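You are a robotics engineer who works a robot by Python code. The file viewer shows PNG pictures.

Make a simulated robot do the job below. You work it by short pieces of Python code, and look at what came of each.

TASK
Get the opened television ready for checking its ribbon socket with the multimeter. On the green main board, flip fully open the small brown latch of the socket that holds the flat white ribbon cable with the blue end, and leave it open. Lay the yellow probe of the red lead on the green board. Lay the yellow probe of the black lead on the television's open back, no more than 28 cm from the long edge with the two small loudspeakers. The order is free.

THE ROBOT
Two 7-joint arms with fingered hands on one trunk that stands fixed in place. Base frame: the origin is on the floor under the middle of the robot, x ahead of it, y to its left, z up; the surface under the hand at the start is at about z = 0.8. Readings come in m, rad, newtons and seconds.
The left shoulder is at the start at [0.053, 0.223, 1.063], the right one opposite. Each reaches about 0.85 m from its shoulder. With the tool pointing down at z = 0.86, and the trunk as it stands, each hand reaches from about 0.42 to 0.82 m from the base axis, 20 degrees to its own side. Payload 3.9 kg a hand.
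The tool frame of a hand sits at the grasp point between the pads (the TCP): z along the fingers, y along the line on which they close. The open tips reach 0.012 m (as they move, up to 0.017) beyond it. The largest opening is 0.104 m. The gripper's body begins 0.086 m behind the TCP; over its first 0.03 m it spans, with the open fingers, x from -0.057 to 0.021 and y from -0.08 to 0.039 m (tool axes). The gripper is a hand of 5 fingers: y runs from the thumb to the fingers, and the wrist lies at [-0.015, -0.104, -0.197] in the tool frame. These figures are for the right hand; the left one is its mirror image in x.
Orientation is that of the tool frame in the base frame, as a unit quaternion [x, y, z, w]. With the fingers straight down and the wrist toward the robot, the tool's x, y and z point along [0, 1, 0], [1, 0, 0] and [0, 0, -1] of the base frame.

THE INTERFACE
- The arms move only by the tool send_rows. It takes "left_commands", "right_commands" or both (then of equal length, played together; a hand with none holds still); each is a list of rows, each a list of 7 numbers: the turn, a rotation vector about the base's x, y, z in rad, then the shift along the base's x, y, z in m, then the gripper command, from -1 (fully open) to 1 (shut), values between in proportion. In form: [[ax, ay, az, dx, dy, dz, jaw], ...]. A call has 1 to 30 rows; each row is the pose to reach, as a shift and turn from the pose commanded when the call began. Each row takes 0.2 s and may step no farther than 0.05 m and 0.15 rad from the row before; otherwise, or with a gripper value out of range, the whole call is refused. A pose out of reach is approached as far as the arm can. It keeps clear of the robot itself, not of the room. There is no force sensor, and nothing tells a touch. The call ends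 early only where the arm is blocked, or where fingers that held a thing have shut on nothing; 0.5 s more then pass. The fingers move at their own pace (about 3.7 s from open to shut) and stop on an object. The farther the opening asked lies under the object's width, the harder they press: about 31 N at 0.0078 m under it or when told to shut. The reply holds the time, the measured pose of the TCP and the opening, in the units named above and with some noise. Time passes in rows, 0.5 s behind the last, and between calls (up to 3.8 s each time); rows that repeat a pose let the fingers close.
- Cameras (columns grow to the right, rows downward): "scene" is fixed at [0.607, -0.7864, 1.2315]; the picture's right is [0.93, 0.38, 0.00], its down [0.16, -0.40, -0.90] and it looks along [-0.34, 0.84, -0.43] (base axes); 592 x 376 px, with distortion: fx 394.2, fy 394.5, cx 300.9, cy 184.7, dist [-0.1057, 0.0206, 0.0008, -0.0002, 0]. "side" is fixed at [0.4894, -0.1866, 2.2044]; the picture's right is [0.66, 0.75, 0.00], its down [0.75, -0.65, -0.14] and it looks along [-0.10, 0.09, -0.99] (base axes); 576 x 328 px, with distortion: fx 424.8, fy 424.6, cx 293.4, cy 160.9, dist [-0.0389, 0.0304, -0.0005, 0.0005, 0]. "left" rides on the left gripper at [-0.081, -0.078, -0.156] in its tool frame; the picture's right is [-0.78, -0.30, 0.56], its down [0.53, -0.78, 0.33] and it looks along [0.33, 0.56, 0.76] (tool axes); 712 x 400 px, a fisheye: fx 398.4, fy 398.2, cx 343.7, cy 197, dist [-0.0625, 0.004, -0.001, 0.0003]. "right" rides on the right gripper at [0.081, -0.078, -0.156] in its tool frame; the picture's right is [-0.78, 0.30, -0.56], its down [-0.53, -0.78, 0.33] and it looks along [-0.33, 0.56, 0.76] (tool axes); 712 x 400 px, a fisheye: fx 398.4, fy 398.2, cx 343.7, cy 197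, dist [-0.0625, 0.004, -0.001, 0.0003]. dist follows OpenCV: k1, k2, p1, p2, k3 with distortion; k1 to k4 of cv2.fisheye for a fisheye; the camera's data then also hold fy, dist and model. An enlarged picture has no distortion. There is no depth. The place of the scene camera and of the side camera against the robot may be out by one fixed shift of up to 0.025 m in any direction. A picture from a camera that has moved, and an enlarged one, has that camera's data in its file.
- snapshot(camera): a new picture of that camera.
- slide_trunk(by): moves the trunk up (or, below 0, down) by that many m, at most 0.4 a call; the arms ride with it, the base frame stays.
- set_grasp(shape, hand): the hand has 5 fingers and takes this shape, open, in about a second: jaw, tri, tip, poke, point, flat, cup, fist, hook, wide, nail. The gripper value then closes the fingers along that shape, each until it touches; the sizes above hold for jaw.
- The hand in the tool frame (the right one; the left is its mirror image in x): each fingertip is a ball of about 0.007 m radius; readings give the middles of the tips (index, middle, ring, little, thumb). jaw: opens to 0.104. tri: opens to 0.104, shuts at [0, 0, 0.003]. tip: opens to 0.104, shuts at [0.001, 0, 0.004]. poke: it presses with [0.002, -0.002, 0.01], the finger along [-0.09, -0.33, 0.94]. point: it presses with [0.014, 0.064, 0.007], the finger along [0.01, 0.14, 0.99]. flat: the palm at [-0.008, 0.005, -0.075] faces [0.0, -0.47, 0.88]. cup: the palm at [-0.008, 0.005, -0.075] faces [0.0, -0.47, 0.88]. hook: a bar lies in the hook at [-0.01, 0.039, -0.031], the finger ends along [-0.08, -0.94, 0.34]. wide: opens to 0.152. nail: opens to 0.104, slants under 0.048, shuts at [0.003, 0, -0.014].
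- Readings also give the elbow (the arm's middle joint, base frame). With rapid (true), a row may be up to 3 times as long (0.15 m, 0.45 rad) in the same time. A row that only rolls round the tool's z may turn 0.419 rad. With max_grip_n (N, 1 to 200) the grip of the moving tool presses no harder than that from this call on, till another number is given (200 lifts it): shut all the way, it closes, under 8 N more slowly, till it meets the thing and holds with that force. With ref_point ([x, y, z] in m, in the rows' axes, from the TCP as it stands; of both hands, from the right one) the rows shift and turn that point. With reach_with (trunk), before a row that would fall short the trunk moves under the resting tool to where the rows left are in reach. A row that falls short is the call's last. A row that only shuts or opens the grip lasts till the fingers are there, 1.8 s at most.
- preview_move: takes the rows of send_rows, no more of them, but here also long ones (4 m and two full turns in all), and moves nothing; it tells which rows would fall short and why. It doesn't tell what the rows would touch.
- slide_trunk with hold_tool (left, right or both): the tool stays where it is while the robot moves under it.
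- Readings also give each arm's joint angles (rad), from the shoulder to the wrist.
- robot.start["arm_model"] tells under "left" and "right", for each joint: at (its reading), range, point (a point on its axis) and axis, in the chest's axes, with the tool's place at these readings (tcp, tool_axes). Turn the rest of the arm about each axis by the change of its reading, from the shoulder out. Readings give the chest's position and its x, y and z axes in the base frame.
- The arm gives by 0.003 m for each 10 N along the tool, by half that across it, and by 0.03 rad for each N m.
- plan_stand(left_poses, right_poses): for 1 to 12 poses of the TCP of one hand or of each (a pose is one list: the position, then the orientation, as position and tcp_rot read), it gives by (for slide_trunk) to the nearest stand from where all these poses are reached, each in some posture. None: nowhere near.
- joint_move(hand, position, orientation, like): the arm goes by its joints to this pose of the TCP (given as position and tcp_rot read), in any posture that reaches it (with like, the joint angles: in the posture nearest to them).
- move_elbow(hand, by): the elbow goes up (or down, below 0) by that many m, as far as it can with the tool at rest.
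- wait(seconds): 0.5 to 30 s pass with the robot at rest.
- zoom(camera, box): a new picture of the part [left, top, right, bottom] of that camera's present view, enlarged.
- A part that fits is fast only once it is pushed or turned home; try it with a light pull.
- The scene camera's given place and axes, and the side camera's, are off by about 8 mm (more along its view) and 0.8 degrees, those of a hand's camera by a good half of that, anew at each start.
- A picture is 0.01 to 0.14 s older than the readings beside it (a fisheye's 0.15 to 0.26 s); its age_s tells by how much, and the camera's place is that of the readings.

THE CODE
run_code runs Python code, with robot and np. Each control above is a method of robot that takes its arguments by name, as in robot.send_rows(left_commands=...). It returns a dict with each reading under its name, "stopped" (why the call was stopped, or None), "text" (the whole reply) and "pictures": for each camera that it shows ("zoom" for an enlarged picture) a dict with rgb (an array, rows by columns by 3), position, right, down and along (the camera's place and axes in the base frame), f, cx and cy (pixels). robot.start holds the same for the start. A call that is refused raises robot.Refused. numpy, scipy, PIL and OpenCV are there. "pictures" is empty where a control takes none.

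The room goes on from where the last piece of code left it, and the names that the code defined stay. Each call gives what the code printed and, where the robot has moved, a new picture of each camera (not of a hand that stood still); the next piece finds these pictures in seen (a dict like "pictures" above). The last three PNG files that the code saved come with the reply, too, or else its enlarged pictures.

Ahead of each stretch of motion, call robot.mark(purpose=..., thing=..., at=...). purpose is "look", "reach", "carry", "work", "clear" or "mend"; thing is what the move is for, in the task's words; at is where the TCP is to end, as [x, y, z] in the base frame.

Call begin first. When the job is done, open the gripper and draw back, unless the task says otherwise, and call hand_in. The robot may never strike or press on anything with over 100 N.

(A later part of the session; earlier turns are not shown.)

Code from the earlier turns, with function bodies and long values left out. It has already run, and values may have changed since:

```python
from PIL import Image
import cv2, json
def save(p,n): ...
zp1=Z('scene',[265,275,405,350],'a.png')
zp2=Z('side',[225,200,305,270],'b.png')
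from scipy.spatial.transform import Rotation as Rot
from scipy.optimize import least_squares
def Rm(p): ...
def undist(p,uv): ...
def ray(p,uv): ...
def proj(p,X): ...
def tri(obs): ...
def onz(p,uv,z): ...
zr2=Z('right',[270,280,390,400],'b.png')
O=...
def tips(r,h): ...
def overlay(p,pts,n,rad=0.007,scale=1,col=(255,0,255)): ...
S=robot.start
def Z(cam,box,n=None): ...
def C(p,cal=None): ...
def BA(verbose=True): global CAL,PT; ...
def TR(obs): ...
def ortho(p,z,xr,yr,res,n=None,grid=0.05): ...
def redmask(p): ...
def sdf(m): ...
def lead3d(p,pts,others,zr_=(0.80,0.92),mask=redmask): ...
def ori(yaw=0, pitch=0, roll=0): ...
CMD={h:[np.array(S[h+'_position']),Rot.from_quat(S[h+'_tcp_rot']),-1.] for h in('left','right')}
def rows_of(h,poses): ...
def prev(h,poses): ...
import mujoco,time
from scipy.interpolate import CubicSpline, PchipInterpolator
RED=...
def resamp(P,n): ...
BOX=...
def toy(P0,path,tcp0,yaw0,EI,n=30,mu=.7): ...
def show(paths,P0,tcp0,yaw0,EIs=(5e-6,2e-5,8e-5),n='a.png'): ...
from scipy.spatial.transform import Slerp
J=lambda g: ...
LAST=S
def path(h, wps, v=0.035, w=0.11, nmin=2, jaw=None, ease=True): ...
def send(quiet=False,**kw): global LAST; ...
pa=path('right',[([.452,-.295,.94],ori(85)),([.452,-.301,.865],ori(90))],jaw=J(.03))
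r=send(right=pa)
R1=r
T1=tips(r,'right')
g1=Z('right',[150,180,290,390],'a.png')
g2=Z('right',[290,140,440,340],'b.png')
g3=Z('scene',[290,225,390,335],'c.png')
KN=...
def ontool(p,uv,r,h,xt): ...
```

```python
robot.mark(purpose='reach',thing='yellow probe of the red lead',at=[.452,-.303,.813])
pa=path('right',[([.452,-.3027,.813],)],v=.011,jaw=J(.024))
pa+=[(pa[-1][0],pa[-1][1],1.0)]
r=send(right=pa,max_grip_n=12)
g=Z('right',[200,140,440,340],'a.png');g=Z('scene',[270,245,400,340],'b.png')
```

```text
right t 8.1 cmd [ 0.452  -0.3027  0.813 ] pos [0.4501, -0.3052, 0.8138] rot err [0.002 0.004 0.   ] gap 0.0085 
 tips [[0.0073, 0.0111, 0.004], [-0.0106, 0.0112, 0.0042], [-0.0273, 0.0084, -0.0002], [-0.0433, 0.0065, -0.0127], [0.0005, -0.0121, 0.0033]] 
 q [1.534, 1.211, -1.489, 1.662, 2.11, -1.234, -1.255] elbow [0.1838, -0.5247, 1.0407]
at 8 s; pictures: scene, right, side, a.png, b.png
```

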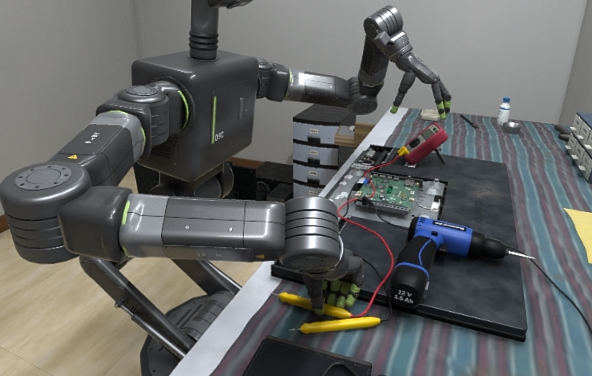

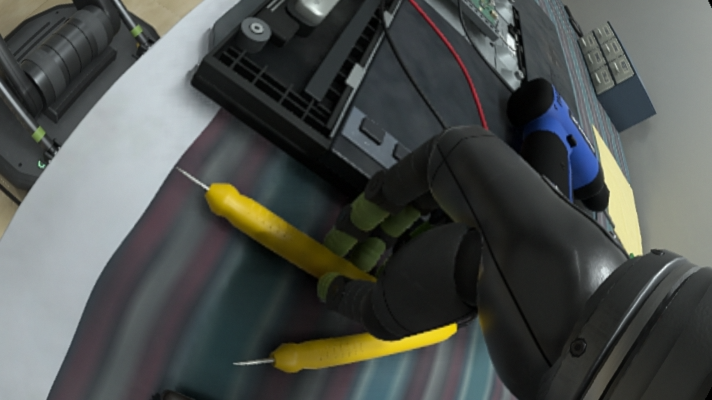

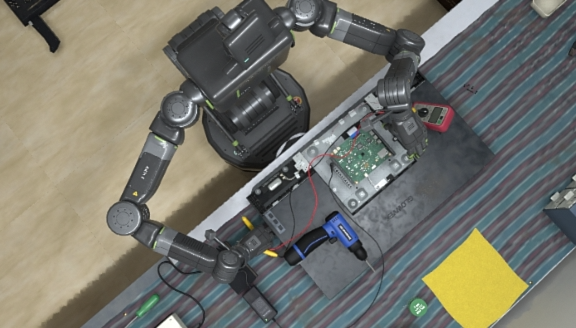

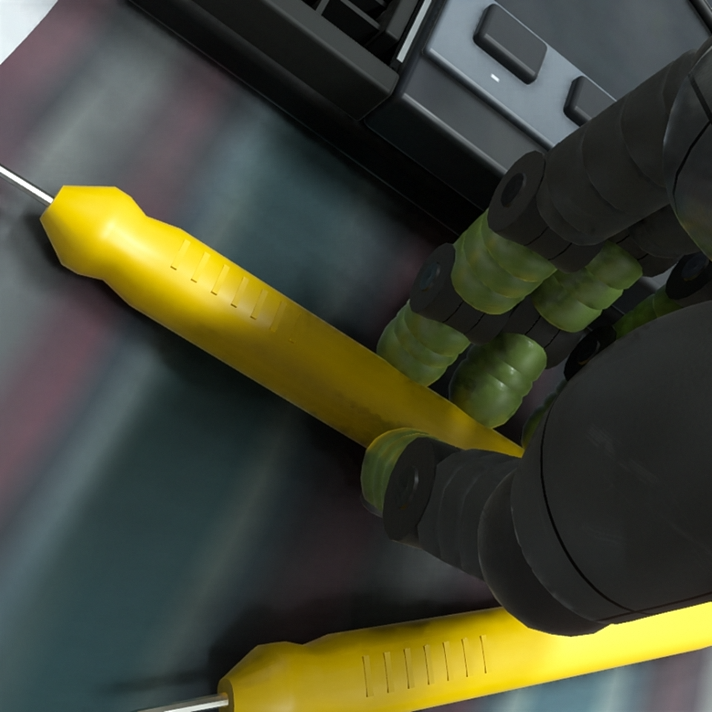

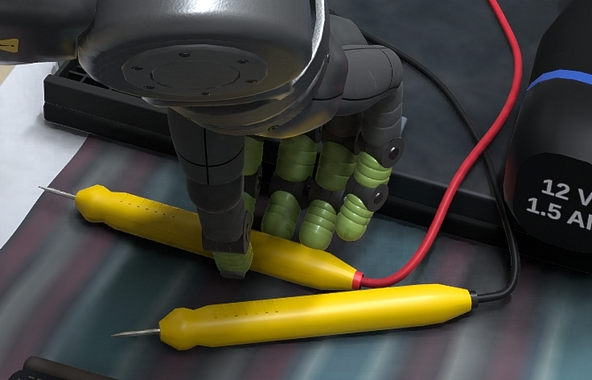

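```python
print(r['text'])
E=[[.502,.101,.86,5],[.502,.101,.841,5]]
show([[[.452,-.30,.88,85],[.44,-.32,1.06,20],[.44,-.2,.96,10],[.48,-.05,.90,5]]+E,
 [[.452,-.30,.88,85],[.45,-.32,1.10,25],[.44,-.17,1.0,20],[.48,-.03,.91,10]]+E,
 [[.452,-.30,.88,85],[.46,-.34,1.0,20],[.46,-.2,.94,20],[.50,-.03,.90,10]]+E],RED,[.450,-.302,.811],90)
```

```text
time: 8.1
left_position: [0.5181, 0.1911, 1.0171]
left_tcp_rot: [0.707, 0.707, -0.001, -0.001]
left_finger_gap: 0.1038
left_shape: jaw
left_fingertips: [[-0.0056, 0.0577, 0.0027], [0.0111, 0.0592, 0.0041], [0.028, 0.0601, 0.0], [0.0433, 0.0568, -0.0188], [0.0002, -0.059, 0.0021]]
left_joint angles: [1.433, 0.609, -0.642, 1.941, 0.929, -2.009, 0.826]
left_elbow: [0.3207, 0.3992, 1.0015]
right_position: [0.4501, -0.3052, 0.8138]
right_tcp_rot: [0.0, 1.0, 0.001, -0.002]
right_finger_gap: 0.0085
right_shape: jaw
right_fingertips: [[0.0073, 0.0111, 0.004], [-0.0106, 0.0112, 0.0042], [-0.0273, 0.0084, -0.0002], [-0.0433, 0.0065, -0.0127], [0.0005, -0.0121, 0.0033]]
right_joint angles: [1.534, 1.211, -1.489, 1.662, 2.11, -1.234, -1.255]
right_elbow: [0.1838, -0.5247, 1.0407]
right joints allow a turn about the tool's z of: [3.491, -2.269]
trunk travel left (down, up): [-0.186, 0.205]
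chest position: [0.0145, -0.0007, 1.0699]
chest axes: [[0.9886, 0.0001, -0.1506], [0.0, 1.0, 0.0008], [0.1506, -0.0007, 0.9886]]
at 8 s; pictures: a.png
```

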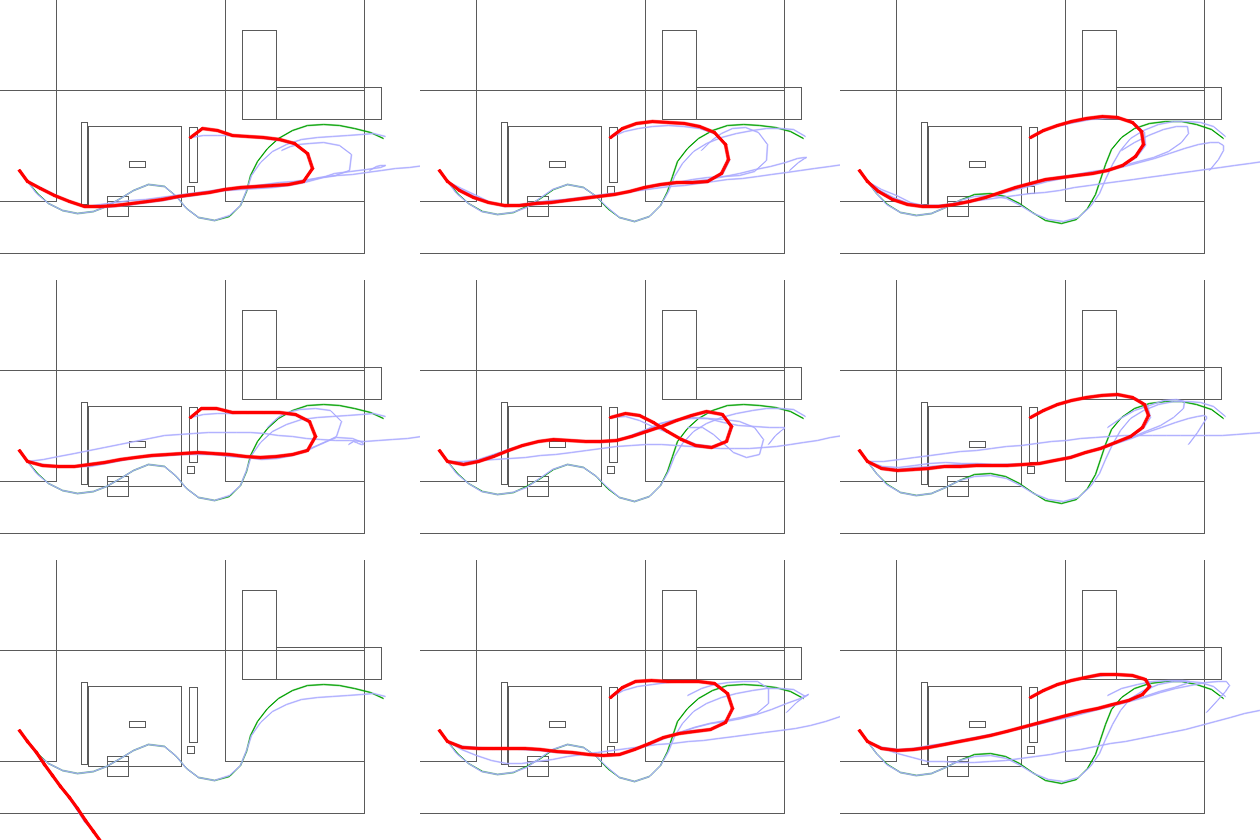

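```python
robot.mark(purpose='carry',thing='yellow probe of the red lead',at=[.502,.101,.845])
pa=path('right',[([.452,-.303,.865],ori(89)),([.452,-.305,1.04],ori(40))],v=.022,w=.09);print(len(pa))
r=send(right=pa)
g=Z('right',[160,140,440,340],'a.png');g=Z('scene',[290,110,460,290],'b.png');g=Z('left',[430,180,690,400],'c.png')
```

```text
14
right t 11.6 cmd [ 0.452 -0.305  1.04 ] pos [0.4521, -0.3064, 1.0447] rot err [ 0.0043  0.0046 -0.0028] gap 0.0063 
 tips [[0.0051, 0.0097, 0.0042], [-0.0106, 0.0112, 0.0042], [-0.0261, 0.0065, -0.0012], [-0.0433, 0.0065, -0.0127], [-0.0012, -0.0111, 0.0031]] 
 q [2.014, 1.288, -1.316, 1.876, 1.854, -1.403, -0.031] elbow [0.1549, -0.5337, 1.0979]
at 12 s; pictures: scene, right, side, a.png, b.png, c.png
```

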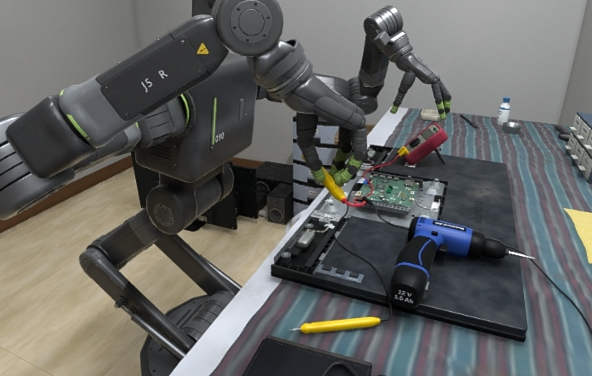

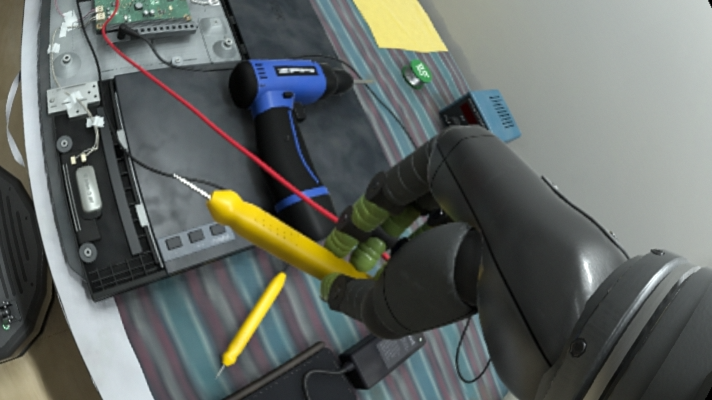

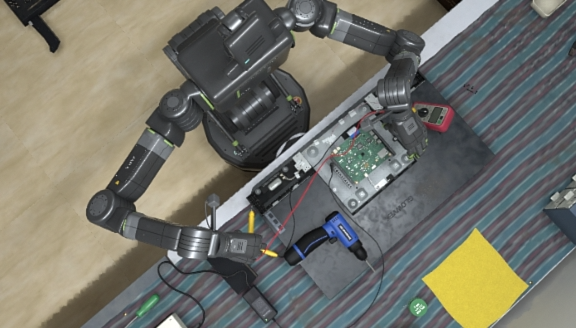

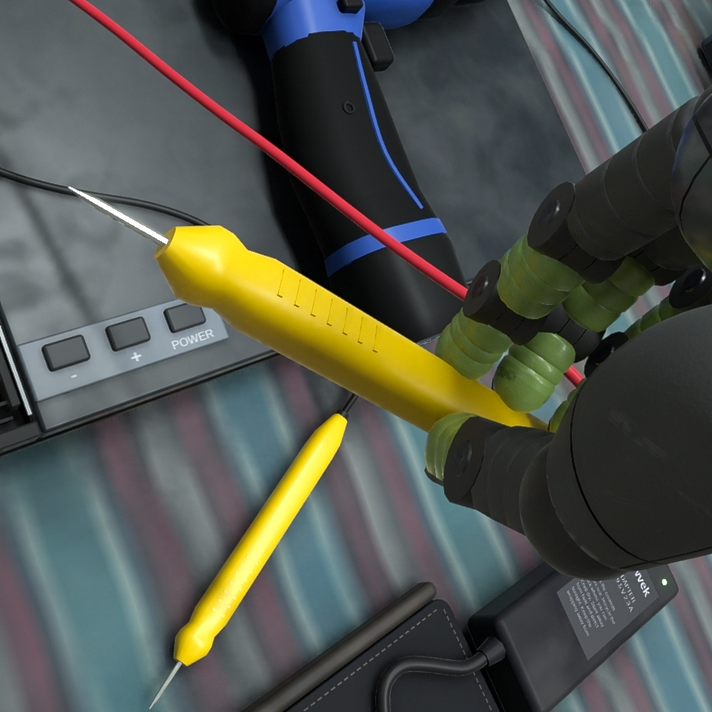

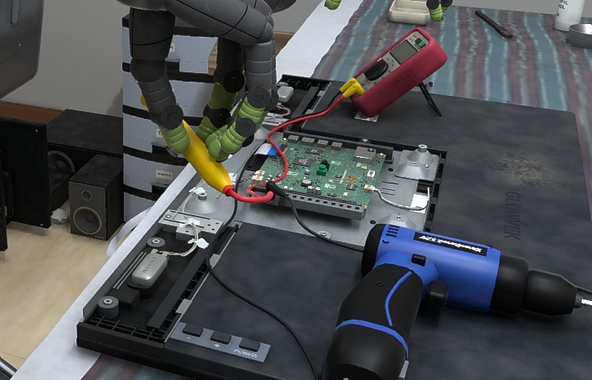

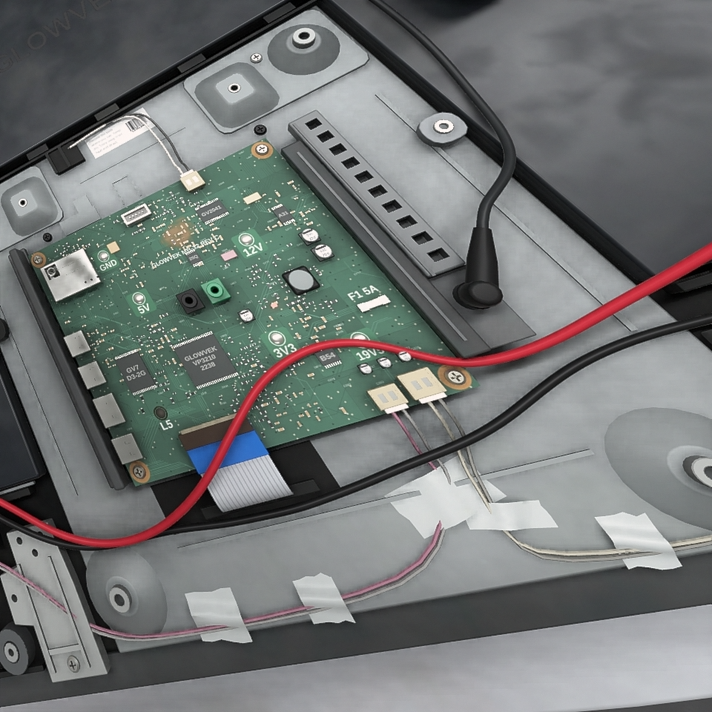

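```python
R2=r;T2=tips(r,'right')
h1=Z('right',[160,140,440,340]);h2=Z('scene',[305,150,375,215]);h3=Z('side',[215,215,295,275],'b.png')
overlay(C(h2),T2,'a.png',scale=2)
h4=Z('right',[300,215,400,315]);overlay(C(h4),T2,'c.png')
```

```text
at 12 s; pictures: b.png, a.png, c.png
```

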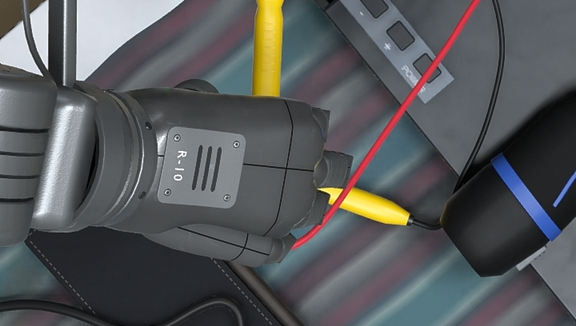

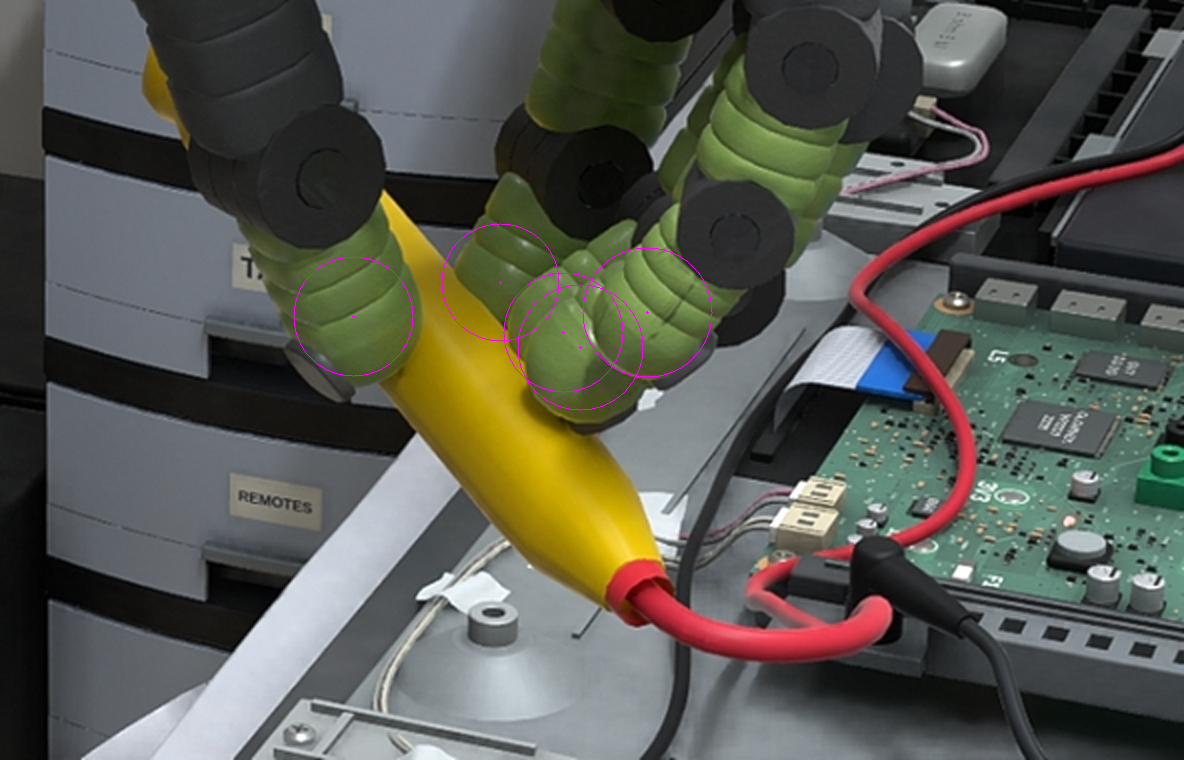

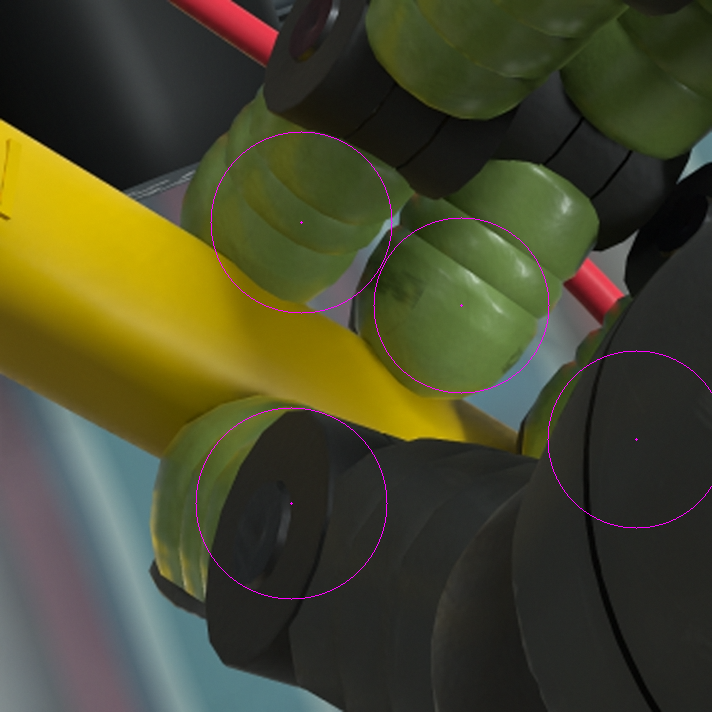

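```python
def toolray(p,uv,r,h):
    o,d=ray(C(p),uv);R=Rot.from_quat(r[h+'_tcp_rot']);return R.inv().apply(o-r[h+'_position']),R.inv().apply(d)
def onty(p,uv,r,h,y):
    o,d=toolray(p,uv,r,h);return o+d*(y-o[1])/d[1]
for y in(-.003,0,.003):
    a=onty(h1,(69,187),R2,'right',y);a2=onty(h1,(166,241),R2,'right',y);b=onty(h2,(318.5,296),R2,'right',y);print(y,a,a2,b,np.linalg.norm(a-b))
k1=Z('side',[255,95,425,260],'a.png');k2=Z('right',[40,0,200,90],'b.png');k3=Z('scene',[340,115,460,200],'c.png')
```

```text
-0.003 [ 0.0954 -0.003   0.0132] [ 0.0749 -0.003   0.0113] [-0.0652 -0.003   0.0086] 0.16063739073876435
0 [0.0957 0.     0.0195] [0.0744 0.     0.0176] [-0.0587  0.      0.0123] 0.15457108941173756
0.003 [0.096  0.003  0.0259] [0.074  0.003  0.0239] [-0.0522  0.003   0.016 ] 0.1485620878937084
at 12 s; pictures: a.png, b.png, c.png
```

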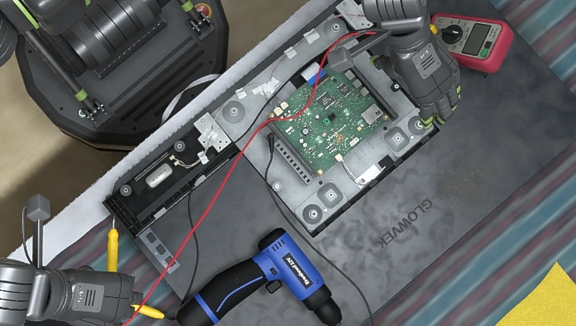

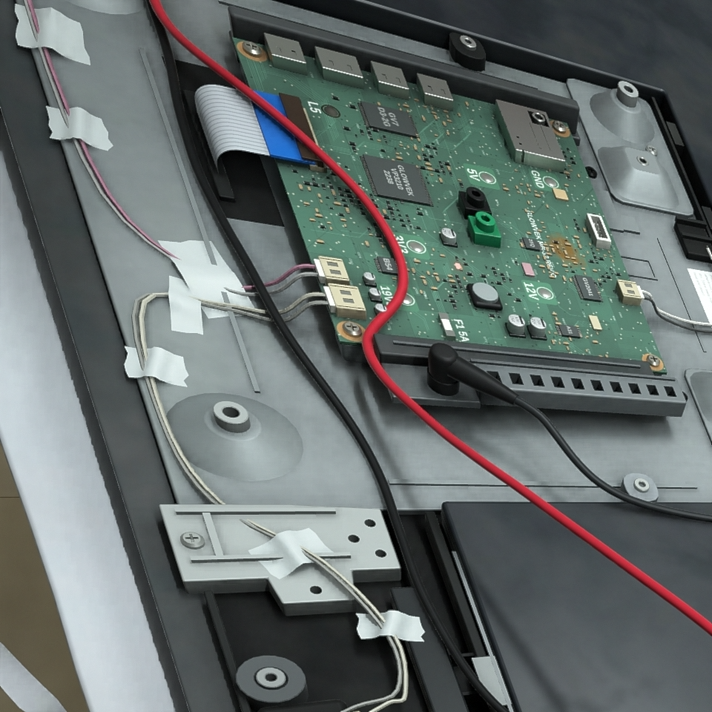

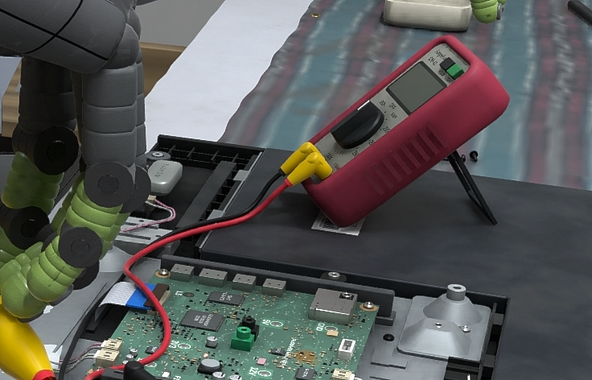

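```python
def fitprobe(r,sil,tip=None,rear=None,h='right',rad=.0069):
    rs=[toolray(p,uv,r,h) for p,uv in sil]
    def f(x):
        a,b=x[:3],x[3:];u=(b-a)/np.linalg.norm(b-a);e=[]
        for o,d in rs:
            n=np.cross(u,d);n/=np.linalg.norm(n);e.append(abs((o-a)@n)-rad)
        for X,ob in((a,tip),(b,rear)):
            if ob: o,d=toolray(*ob,r,h);e+=list(np.cross(X-o,d))
        e.append(np.linalg.norm(a-b)-.1442);return np.array(e)*1000
    s=least_squares(f,[.095,0,.005,-.05,0,.005],x_scale=.01);print('tip',s.x[:3],'rear',s.x[3:],'res',np.round(s.fun,1));return s.x[:3],s.x[3:]
a,b=fitprobe(R2,[(h1,(280,261)),(h1,(430,348)),(h1,(250,338)),(h1,(410,424)),(h2,(200,205)),(h2,(260,277.5)),(h2,(195,97.5)),(h2,(220,127.5))],(h1,(69,187)),(h2,(318.5,296)))
Rr=Rot.from_quat(R2['right_tcp_rot']);rear=R2['right_position']+Rr.apply(b);print(rear,np.linalg.norm(rear-RED[0]))
```

```text
tip [ 0.0929 -0.021  -0.024 ] rear [-0.0412  0.0072  0.0221] res [ 0.2  0.6  0.6  1.6  0.6  0.1  0.5  0.5 -0.4  0.4 -0.2 -0.3 -0.1  0.7  0.4]
[ 0.4839 -0.3333  1.0224] 0.6717506488460642
at 12 s; pictures: none, as the robot has not moved
```

```python
Rn=ori(30);tcp=np.array([.478,-.358,1.11])-Rn.apply(b);print(tcp)
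pa=path('right',[(tcp,Rn)],v=.016,w=.09);print(len(pa))
r=send(right=pa)
h1=Z('right',[160,140,440,340],'a.png');h2=Z('scene',[290,90,460,250],'b.png');g=Z('left',[430,180,690,400],'c.png')
```

```text
[ 0.4512 -0.3259  1.1321]
7
STOPPED time: 13.3
left_position: [0.5179, 0.1912, 1.0172]
left_tcp_rot: [0.707, 0.707, -0.001, -0.001]
left_finger_gap: 0.1038
left_shape: jaw
left_fingertips: [[-0.0056, 0.0577, 0.0027], [0.0111, 0.0592, 0.0041], [0.028, 0.0601, 0.0], [0.0433, 0.0568, -0.0188], [0.0002, -0.059, 0.0021]]
left_joint angles: [1.436, 0.609, -0.642, 1.939, 0.93, -2.012, 0.826]
left_elbow: [0.3223, 0.4019, 0.9999]
right_position: [0.4509, -0.3252, 1.1326]
right_tcp_rot: [0.5, 0.866, 0.003, -0.001]
right_finger_gap: 0.0001
right_shape: jaw
right_fingertips: [[0.0059, 0.0042, 0.0045], [-0.0115, 0.0039, 0.0031], [-0.0271, 0.0034, -0.0006], [-0.0433, 0.0054, -0.0115], [-0.0006, -0.0047, 0.0034]]
right_joint angles: [2.196, 1.183, -1.271, 1.703, 1.827, -1.62, 0.117]
right_elbow: [0.1755, -0.5195, 1.1351]
right joints allow a turn about the tool's z of: [2.443, -1.396]
trunk travel left (down, up): [-0.186, 0.205]
chest position: [0.014, -0.001, 1.0682]
chest axes: [[0.9884, 0.0001, -0.1518], [0.0, 1.0, 0.0007], [0.1518, -0.0007, 0.9884]]
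stopped in row 7 (right hand): the held thing left the tool; the commanded pose is now the measured one
right t 13.3 cmd [ 0.4509 -0.3252  1.1326] pos [0.4509, -0.3252, 1.1326] rot err [0. 0. 0.] gap 0.0001 
 tips [[0.0059, 0.0042, 0.0045], [-0.0115, 0.0039, 0.0031], [-0.0271, 0.0034, -0.0006], [-0.0433, 0.0054, -0.0115], [-0.0006, -0.0047, 0.0034]] 
 q [2.196, 1.183, -1.271, 1.703, 1.827, -1.62, 0.117] elbow [0.1755, -0.5195, 1.1351]
at 13 s; pictures: scene, right, side, a.png, b.png, c.png
```

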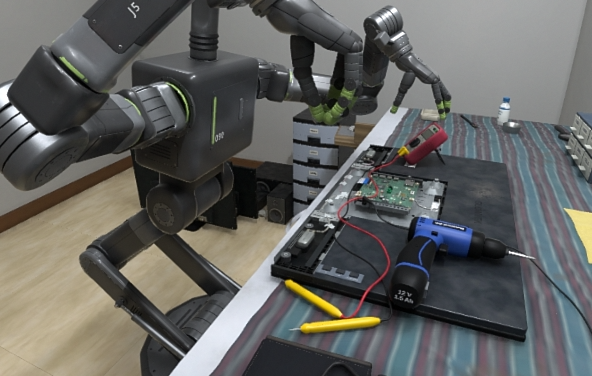

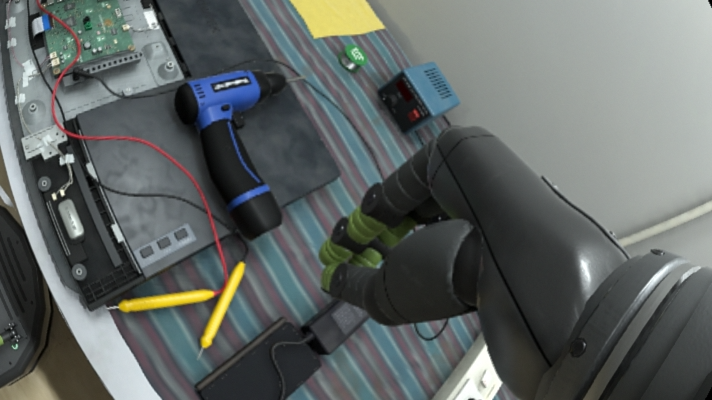

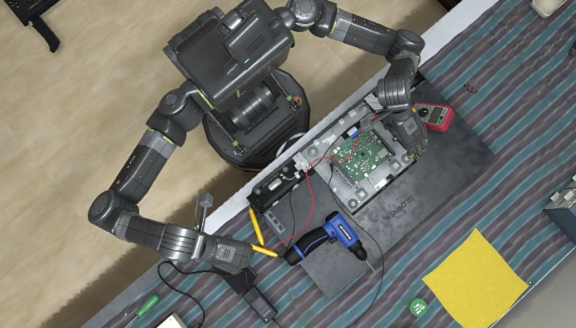

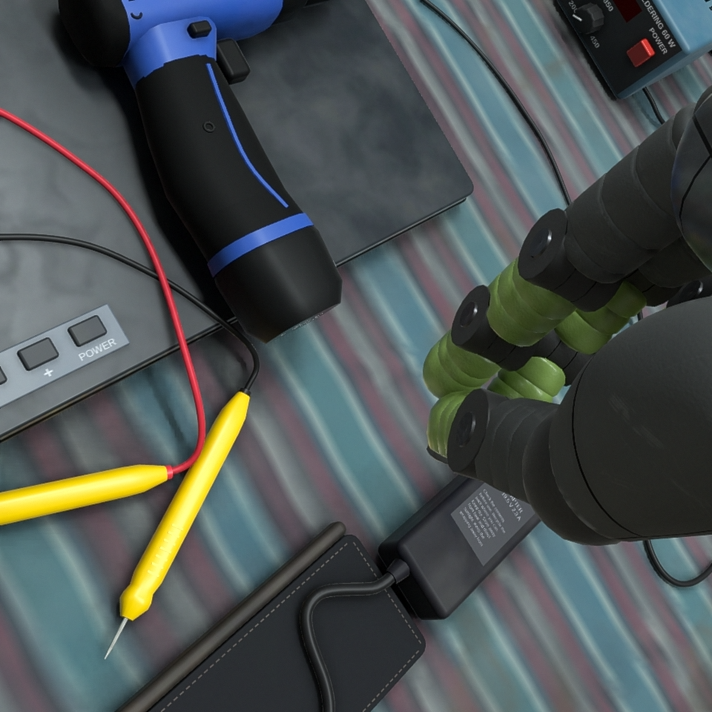

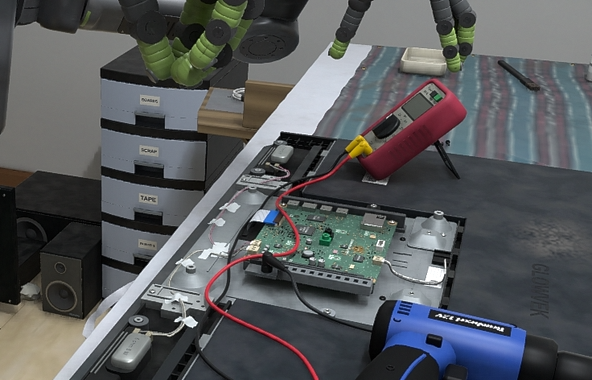

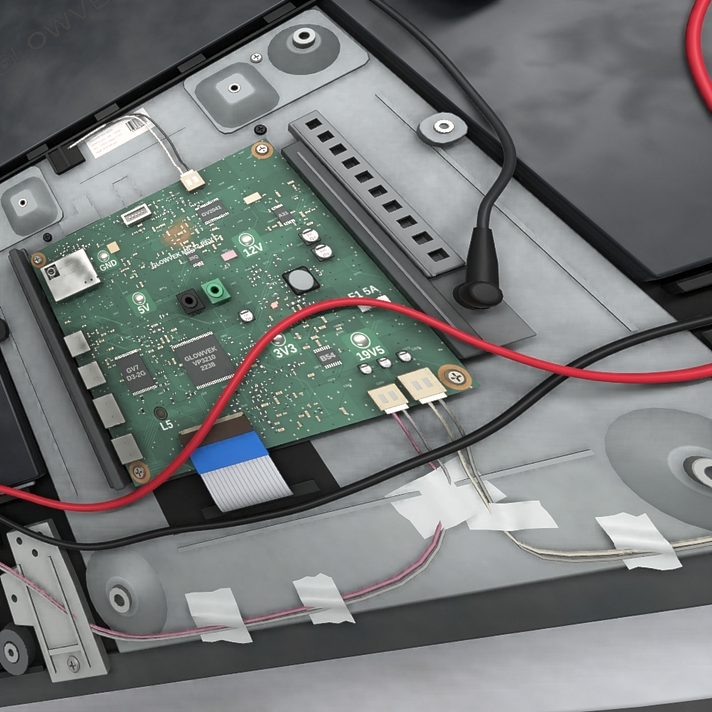

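```python
R3=r
m1=Z('scene',[265,260,405,345],'a.png');m2=Z('right',[90,215,270,365],'b.png');m3=Z('side',[225,195,305,265],'c.png')
```

```text
at 13 s; pictures: a.png, b.png, c.png
```

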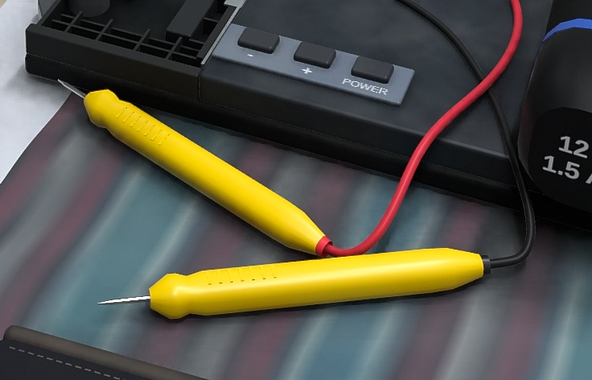

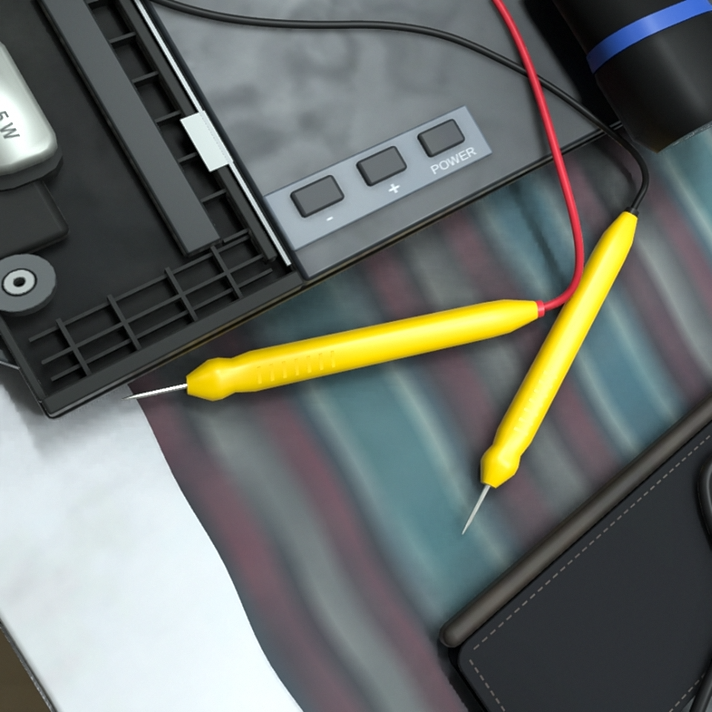

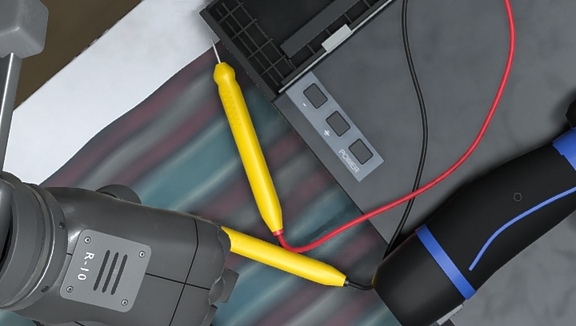

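```python
m4=Z('scene',[340,115,460,200],'a.png');m5=Z('left',[480,300,640,400],'b.png');m6=Z('side',[245,95,425,260]);ortho(m6,0.832,(0.30,0.62),(-0.40,0.34),0.0006,'c.png')
```

```text
at 13 s; pictures: a.png, b.png, c.png
```

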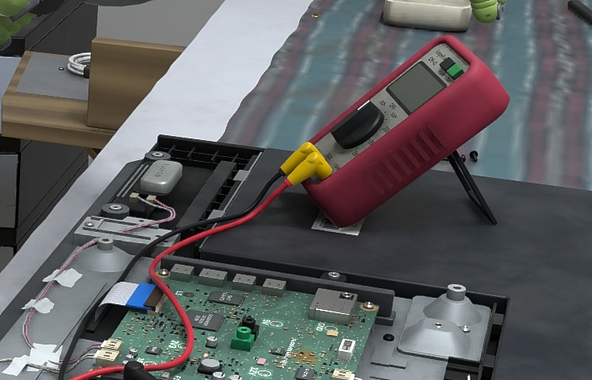

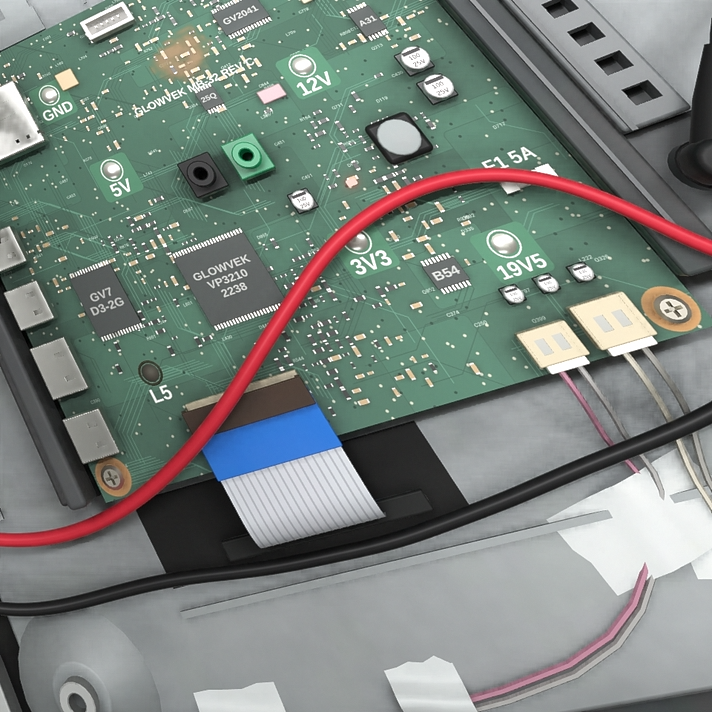

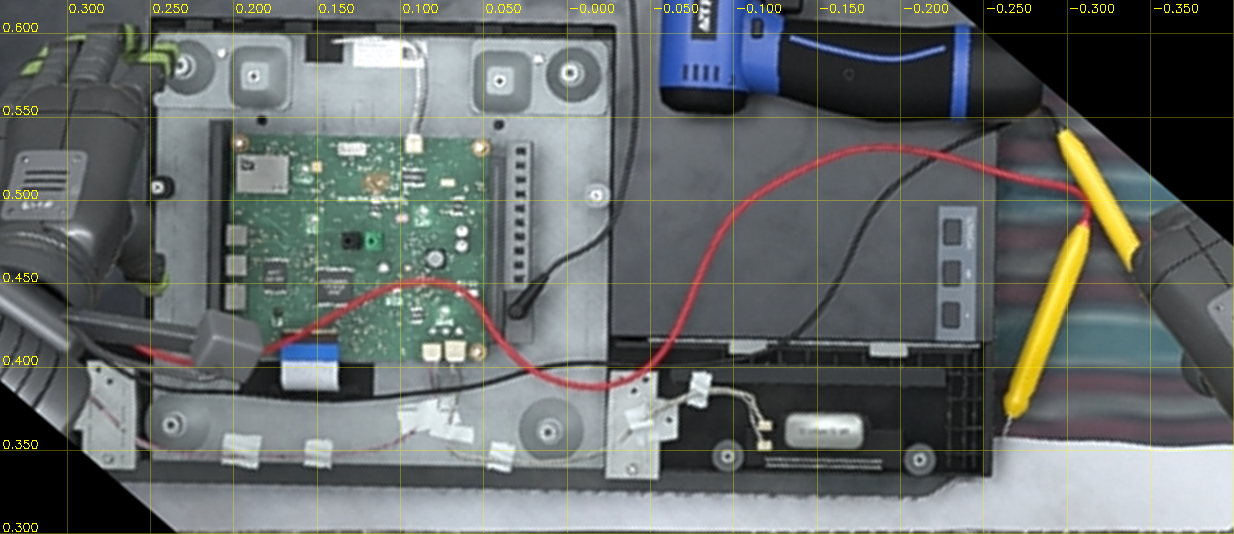

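```python
O['pow']+=[(m2,(441,137))];O['plus']+=[(m2,(381,164))];O['minus']+=[(m2,(317,194))];O['btip']+=[(m2,(463,533))];O['bend']+=[(m2,(632,213))]
O['rtip2']=[(m1,(57,80)),(m2,(128,398)),(m3,(213,42))];O['rend2']=[(m1,(324,246)),(m2,(541,310)),(m3,(279,233))]
BA(False)
for k in('rtip2','rend2','rtip','rend','btip','bend'):print(k,PT[k],TR(O[k])[1])
def toy(P0,path,tcp0,R_0,EI,n=30,mu=.6,release=None,pm=.02):
    # P0 is the rest shape; path: list of (pos,Rot) of a frame that rides with the probe
    Q,L=resamp(P0,n);l=L/n;k=EI/l
    x='<mujoco><option timestep="0.001" integrator="implicitfast"/><default><geom friction="%g" solref="0.004 1"/></default><worldbody>'%mu
    for b in BOX: x+='<geom type="box" contype="1" conaffinity="0" pos="%g %g %g" size="%g %g %g"/>'%((b[0]+b[1])/2,(b[2]+b[3])/2,(b[4]+b[5])/2,(b[1]-b[0])/2,(b[3]-b[2])/2,(b[5]-b[4])/2)
    D=np.diff(Q,axis=0);D/=np.linalg.norm(D,axis=1,keepdims=True)
    Rs=[Rot.align_vectors([D[0]],[[1,0,0]])[0]]
    for i in range(1,n): Rs.append(Rot.align_vectors([D[i]],[D[i-1]])[0]*Rs[-1])
    wq=lambda r:' '.join(map(str,np.roll(r.as_quat(),1)))
    for i in range(n):
        x+=('<body name="b0" pos="%g %g %g" quat="%s">'%(*Q[0],wq(Rs[0])) if i==0 else '<body name="b%d" pos="%g 0 0" quat="%s"><joint type="ball" stiffness="%g" damping="%g" armature="1e-6"/>'%(i,l,wq(Rs[i-1].inv()*Rs[i]),k,k*.05))
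        x+='<geom type="capsule" contype="0" conaffinity="1" fromto="0 0 0 %g 0 0" size="0.002" mass="%g"/>'%(l,.02*l)
    a=R_0.inv().apply(Q[-1]-tcp0)
    x+='<body name="p" pos="%g %g %g" quat="%s"><geom type="capsule" contype="0" conaffinity="1" fromto="%g 0 0 %g 0 0" size="0.007" mass="%g"/></body>'%(*Rs[-1].inv().apply(tcp0-Q[-2]),wq(Rs[-1].inv()*R_0),a[0]+.007,a[0]+.118,pm)
    x+='</body>'*n+'<body name="m" mocap="true" pos="%g %g %g" quat="%s"/></worldbody><equality><weld body1="m" body2="p" relpose="0 0 0 1 0 0 0" solref="0.003 1" solimp="0.999 0.9999 0.001"/></equality></mujoco>'%(*tcp0,wq(R_0))
    m=mujoco.MjModel.from_xml_string(x);d=mujoco.MjData(m)
    st=lambda:np.r_[d.xpos[1:n+1],[d.xpos[n+1]+d.xmat[n+1].reshape(3,3)[:,0]*s for s in(a[0],a[0]+.125)]]
    mujoco.mj_step(m,d,300);out=[st()];pa_,ra=np.array(tcp0),R_0
    for pb,rb in path:
        pb=np.array(pb,float);dr=(rb*ra.inv()).as_rotvec();N=int(max(np.linalg.norm(pb-pa_)/.15,np.linalg.norm(dr)/.6,.3)*200)
        for j in range(N):
            s=(j+1)/N;d.mocap_pos[0]=pa_+(pb-pa_)*s;d.mocap_quat[0]=np.roll((Rot.from_rotvec(dr*s)*ra).as_quat(),1);mujoco.mj_step(m,d,5)
        pa_,ra=pb,rb;out.append(st())
    if release: d.eq_active[0]=0
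    mujoco.mj_step(m,d,1500);out.append(st())
    return out
RED0=RED.copy();RED0[-1]=PT['rend'];RED0[:,2]-=.001;BOX[0]=(.3,1.1,-.8,.8,.70,.801)
u=(a-b)/np.linalg.norm(a-b);Rp=Rr*Rot.align_vectors([u],[[1,0,0]])[0];G=rear+Rp.apply([.048,0,0])
t0=np.array([.451,-.302,.808]);ims=[np.ascontiguousarray(p['rgb'].astype(np.uint8)) for p in(k1,h2 if False else R2['pictures']['scene'],k2)]
ps=[k1,R2['pictures']['scene'],k2];sc=[2,5,1];ims=[cv2.resize(i,None,fx=s,fy=s,interpolation=cv2.INTER_CUBIC) for i,s in zip(ims,sc)]
for EI,col in((2e-5,(0,255,0)),(1e-4,(0,255,255)),(4e-4,(255,255,0)),(1.5e-3,(255,0,255))):
    o=toy(RED0,[([.451,-.302,.86],ori(89)),(G,Rp)],t0,ori(90),EI)
    for im,p,s in zip(ims,ps,sc): cv2.polylines(im,[(proj(C(p),o[-1][:-1])*s).astype(np.int32)],False,col,1,cv2.LINE_AA)
ims[1]=ims[1][700:1200,1500:2150]
for im,n in zip(ims,'abc'):Image.fromarray(im).save(n+'.png')
```

```text
rtip2 [ 0.3531 -0.2623  0.8087] [0.0013, 0.0006, 0.0013]
rend2 [ 0.4878 -0.3154  0.8099] [0.0006, 0.0012, 0.0015]
rtip [ 0.3544 -0.3026  0.8066] [0.0002, 0.0002, 0.0001]
rend [ 0.4998 -0.302   0.8072] [0.0003, 0.0003, 0.0006]
btip [ 0.4197 -0.3718  0.808 ] [0.0001, 0.0009, 0.0002, 0.0011]
bend [ 0.5458 -0.2998  0.8078] [0.0016, 0.0008, 0.0006, 0.0018]
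Traceback (most recent call last):
  File "code28", line 33, in <module>
    t0=np.array([.451,-.302,.808]);ims=[np.ascontiguousarray(p['rgb'].astype(np.uint8)) for p in(k1,h2 if False else R2['pictures']['scene'],k2)]
                                                                                                                     ~~~~~~~~~~~~~~^^^^^^^^^
KeyError: 'scene'
at 13 s; pictures: none, as the robot has not moved
```

```python
ps=[k1,k3,k2];sc=[2,1,1];ims=[cv2.resize(np.ascontiguousarray(p['rgb'].astype(np.uint8)),None,fx=s,fy=s,interpolation=cv2.INTER_CUBIC) for p,s in zip(ps,sc)]
for EI,col in((2e-5,(0,255,0)),(1e-4,(0,255,255)),(4e-4,(255,255,0)),(1.5e-3,(255,0,255))):
    o=toy(RED0,[([.451,-.302,.86],ori(89)),(G,Rp)],t0,ori(90),EI)
    for im,p,s in zip(ims,ps,sc): cv2.polylines(im,[(proj(C(p),o[-1][:(-1 if p is not k2 else 22)])*s).astype(np.int32)],False,col,1,cv2.LINE_AA)
for im,n in zip(ims,'abc'):Image.fromarray(im).save(n+'.png')
```

```text
at 13 s; pictures: a.png, b.png, c.png
```

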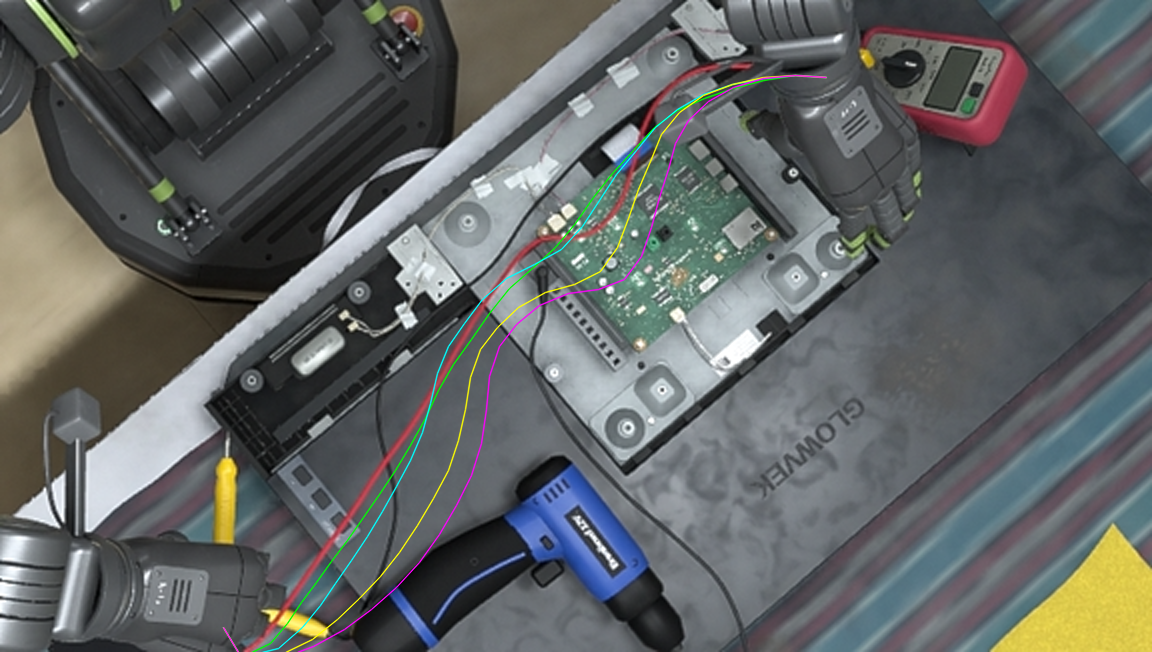

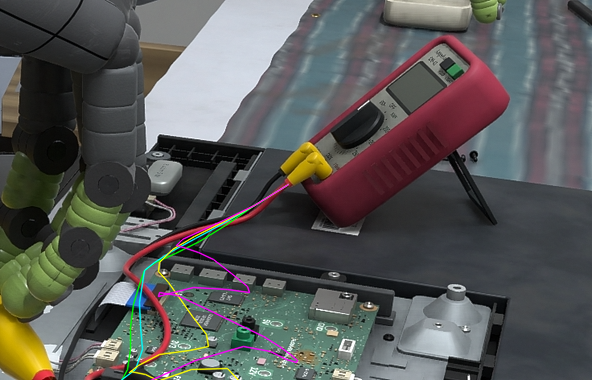

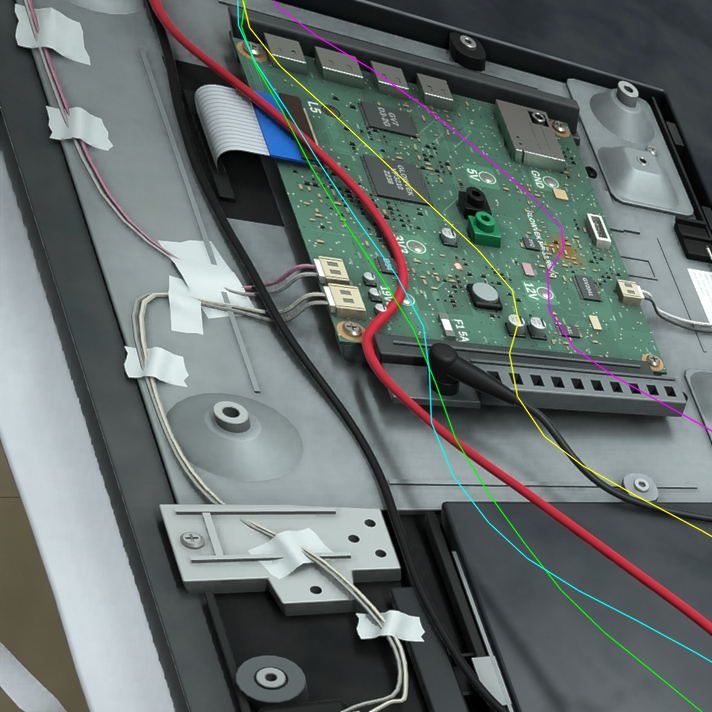

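```python
robot.mark(purpose='mend',thing='yellow probe of the red lead',at=[.439,-.297,.795])
r=robot.set_grasp(shape='nail',hand='right');print(r['right_fingertips'],r['right_finger_gap'],r['right_position'])
CMD['right'][2]=-1
pa=path('right',[([.441,-.298,.92],ori(66)),([.441,-.298,.85],ori(68.5))],v=.022,jaw=J(.024));print(len(pa))
r=send(right=pa);R4=r;T4=tips(r,'right')
n1=Z('right',[270,140,460,360],'a.png');n2=Z('scene',[275,225,390,335],'b.png');n3=Z('right',[150,130,330,390],'c.png')
overlay(C(n1),T4,'a.png');overlay(C(n2),T4,'b.png',scale=2)
```

```text
[[0.0015, 0.0533, 0.0036], [-0.0085, -0.0039, -0.0451], [-0.0249, -0.0087, -0.0521], [-0.0364, -0.009, -0.0573], [0.0, -0.0553, 0.0029]] 0.0949 [0.4509, -0.3252, 1.1322]
15
right t 17.8 cmd [ 0.441 -0.298  0.85 ] pos [0.4414, -0.2979, 0.8501] rot err [ 0.     0.    -0.005] gap 0.0234 
 tips [[0.0026, 0.0185, -0.015], [-0.0086, -0.0043, -0.047], [-0.0247, -0.0073, -0.0563], [-0.0373, -0.0085, -0.0628], [0.0017, -0.0202, -0.0147]] 
 q [1.571, 1.347, -1.445, 1.885, 1.965, -1.065, -0.771] elbow [0.144, -0.5387, 1.0525]
at 18 s; pictures: scene, right, side, c.png, a.png, b.png
```

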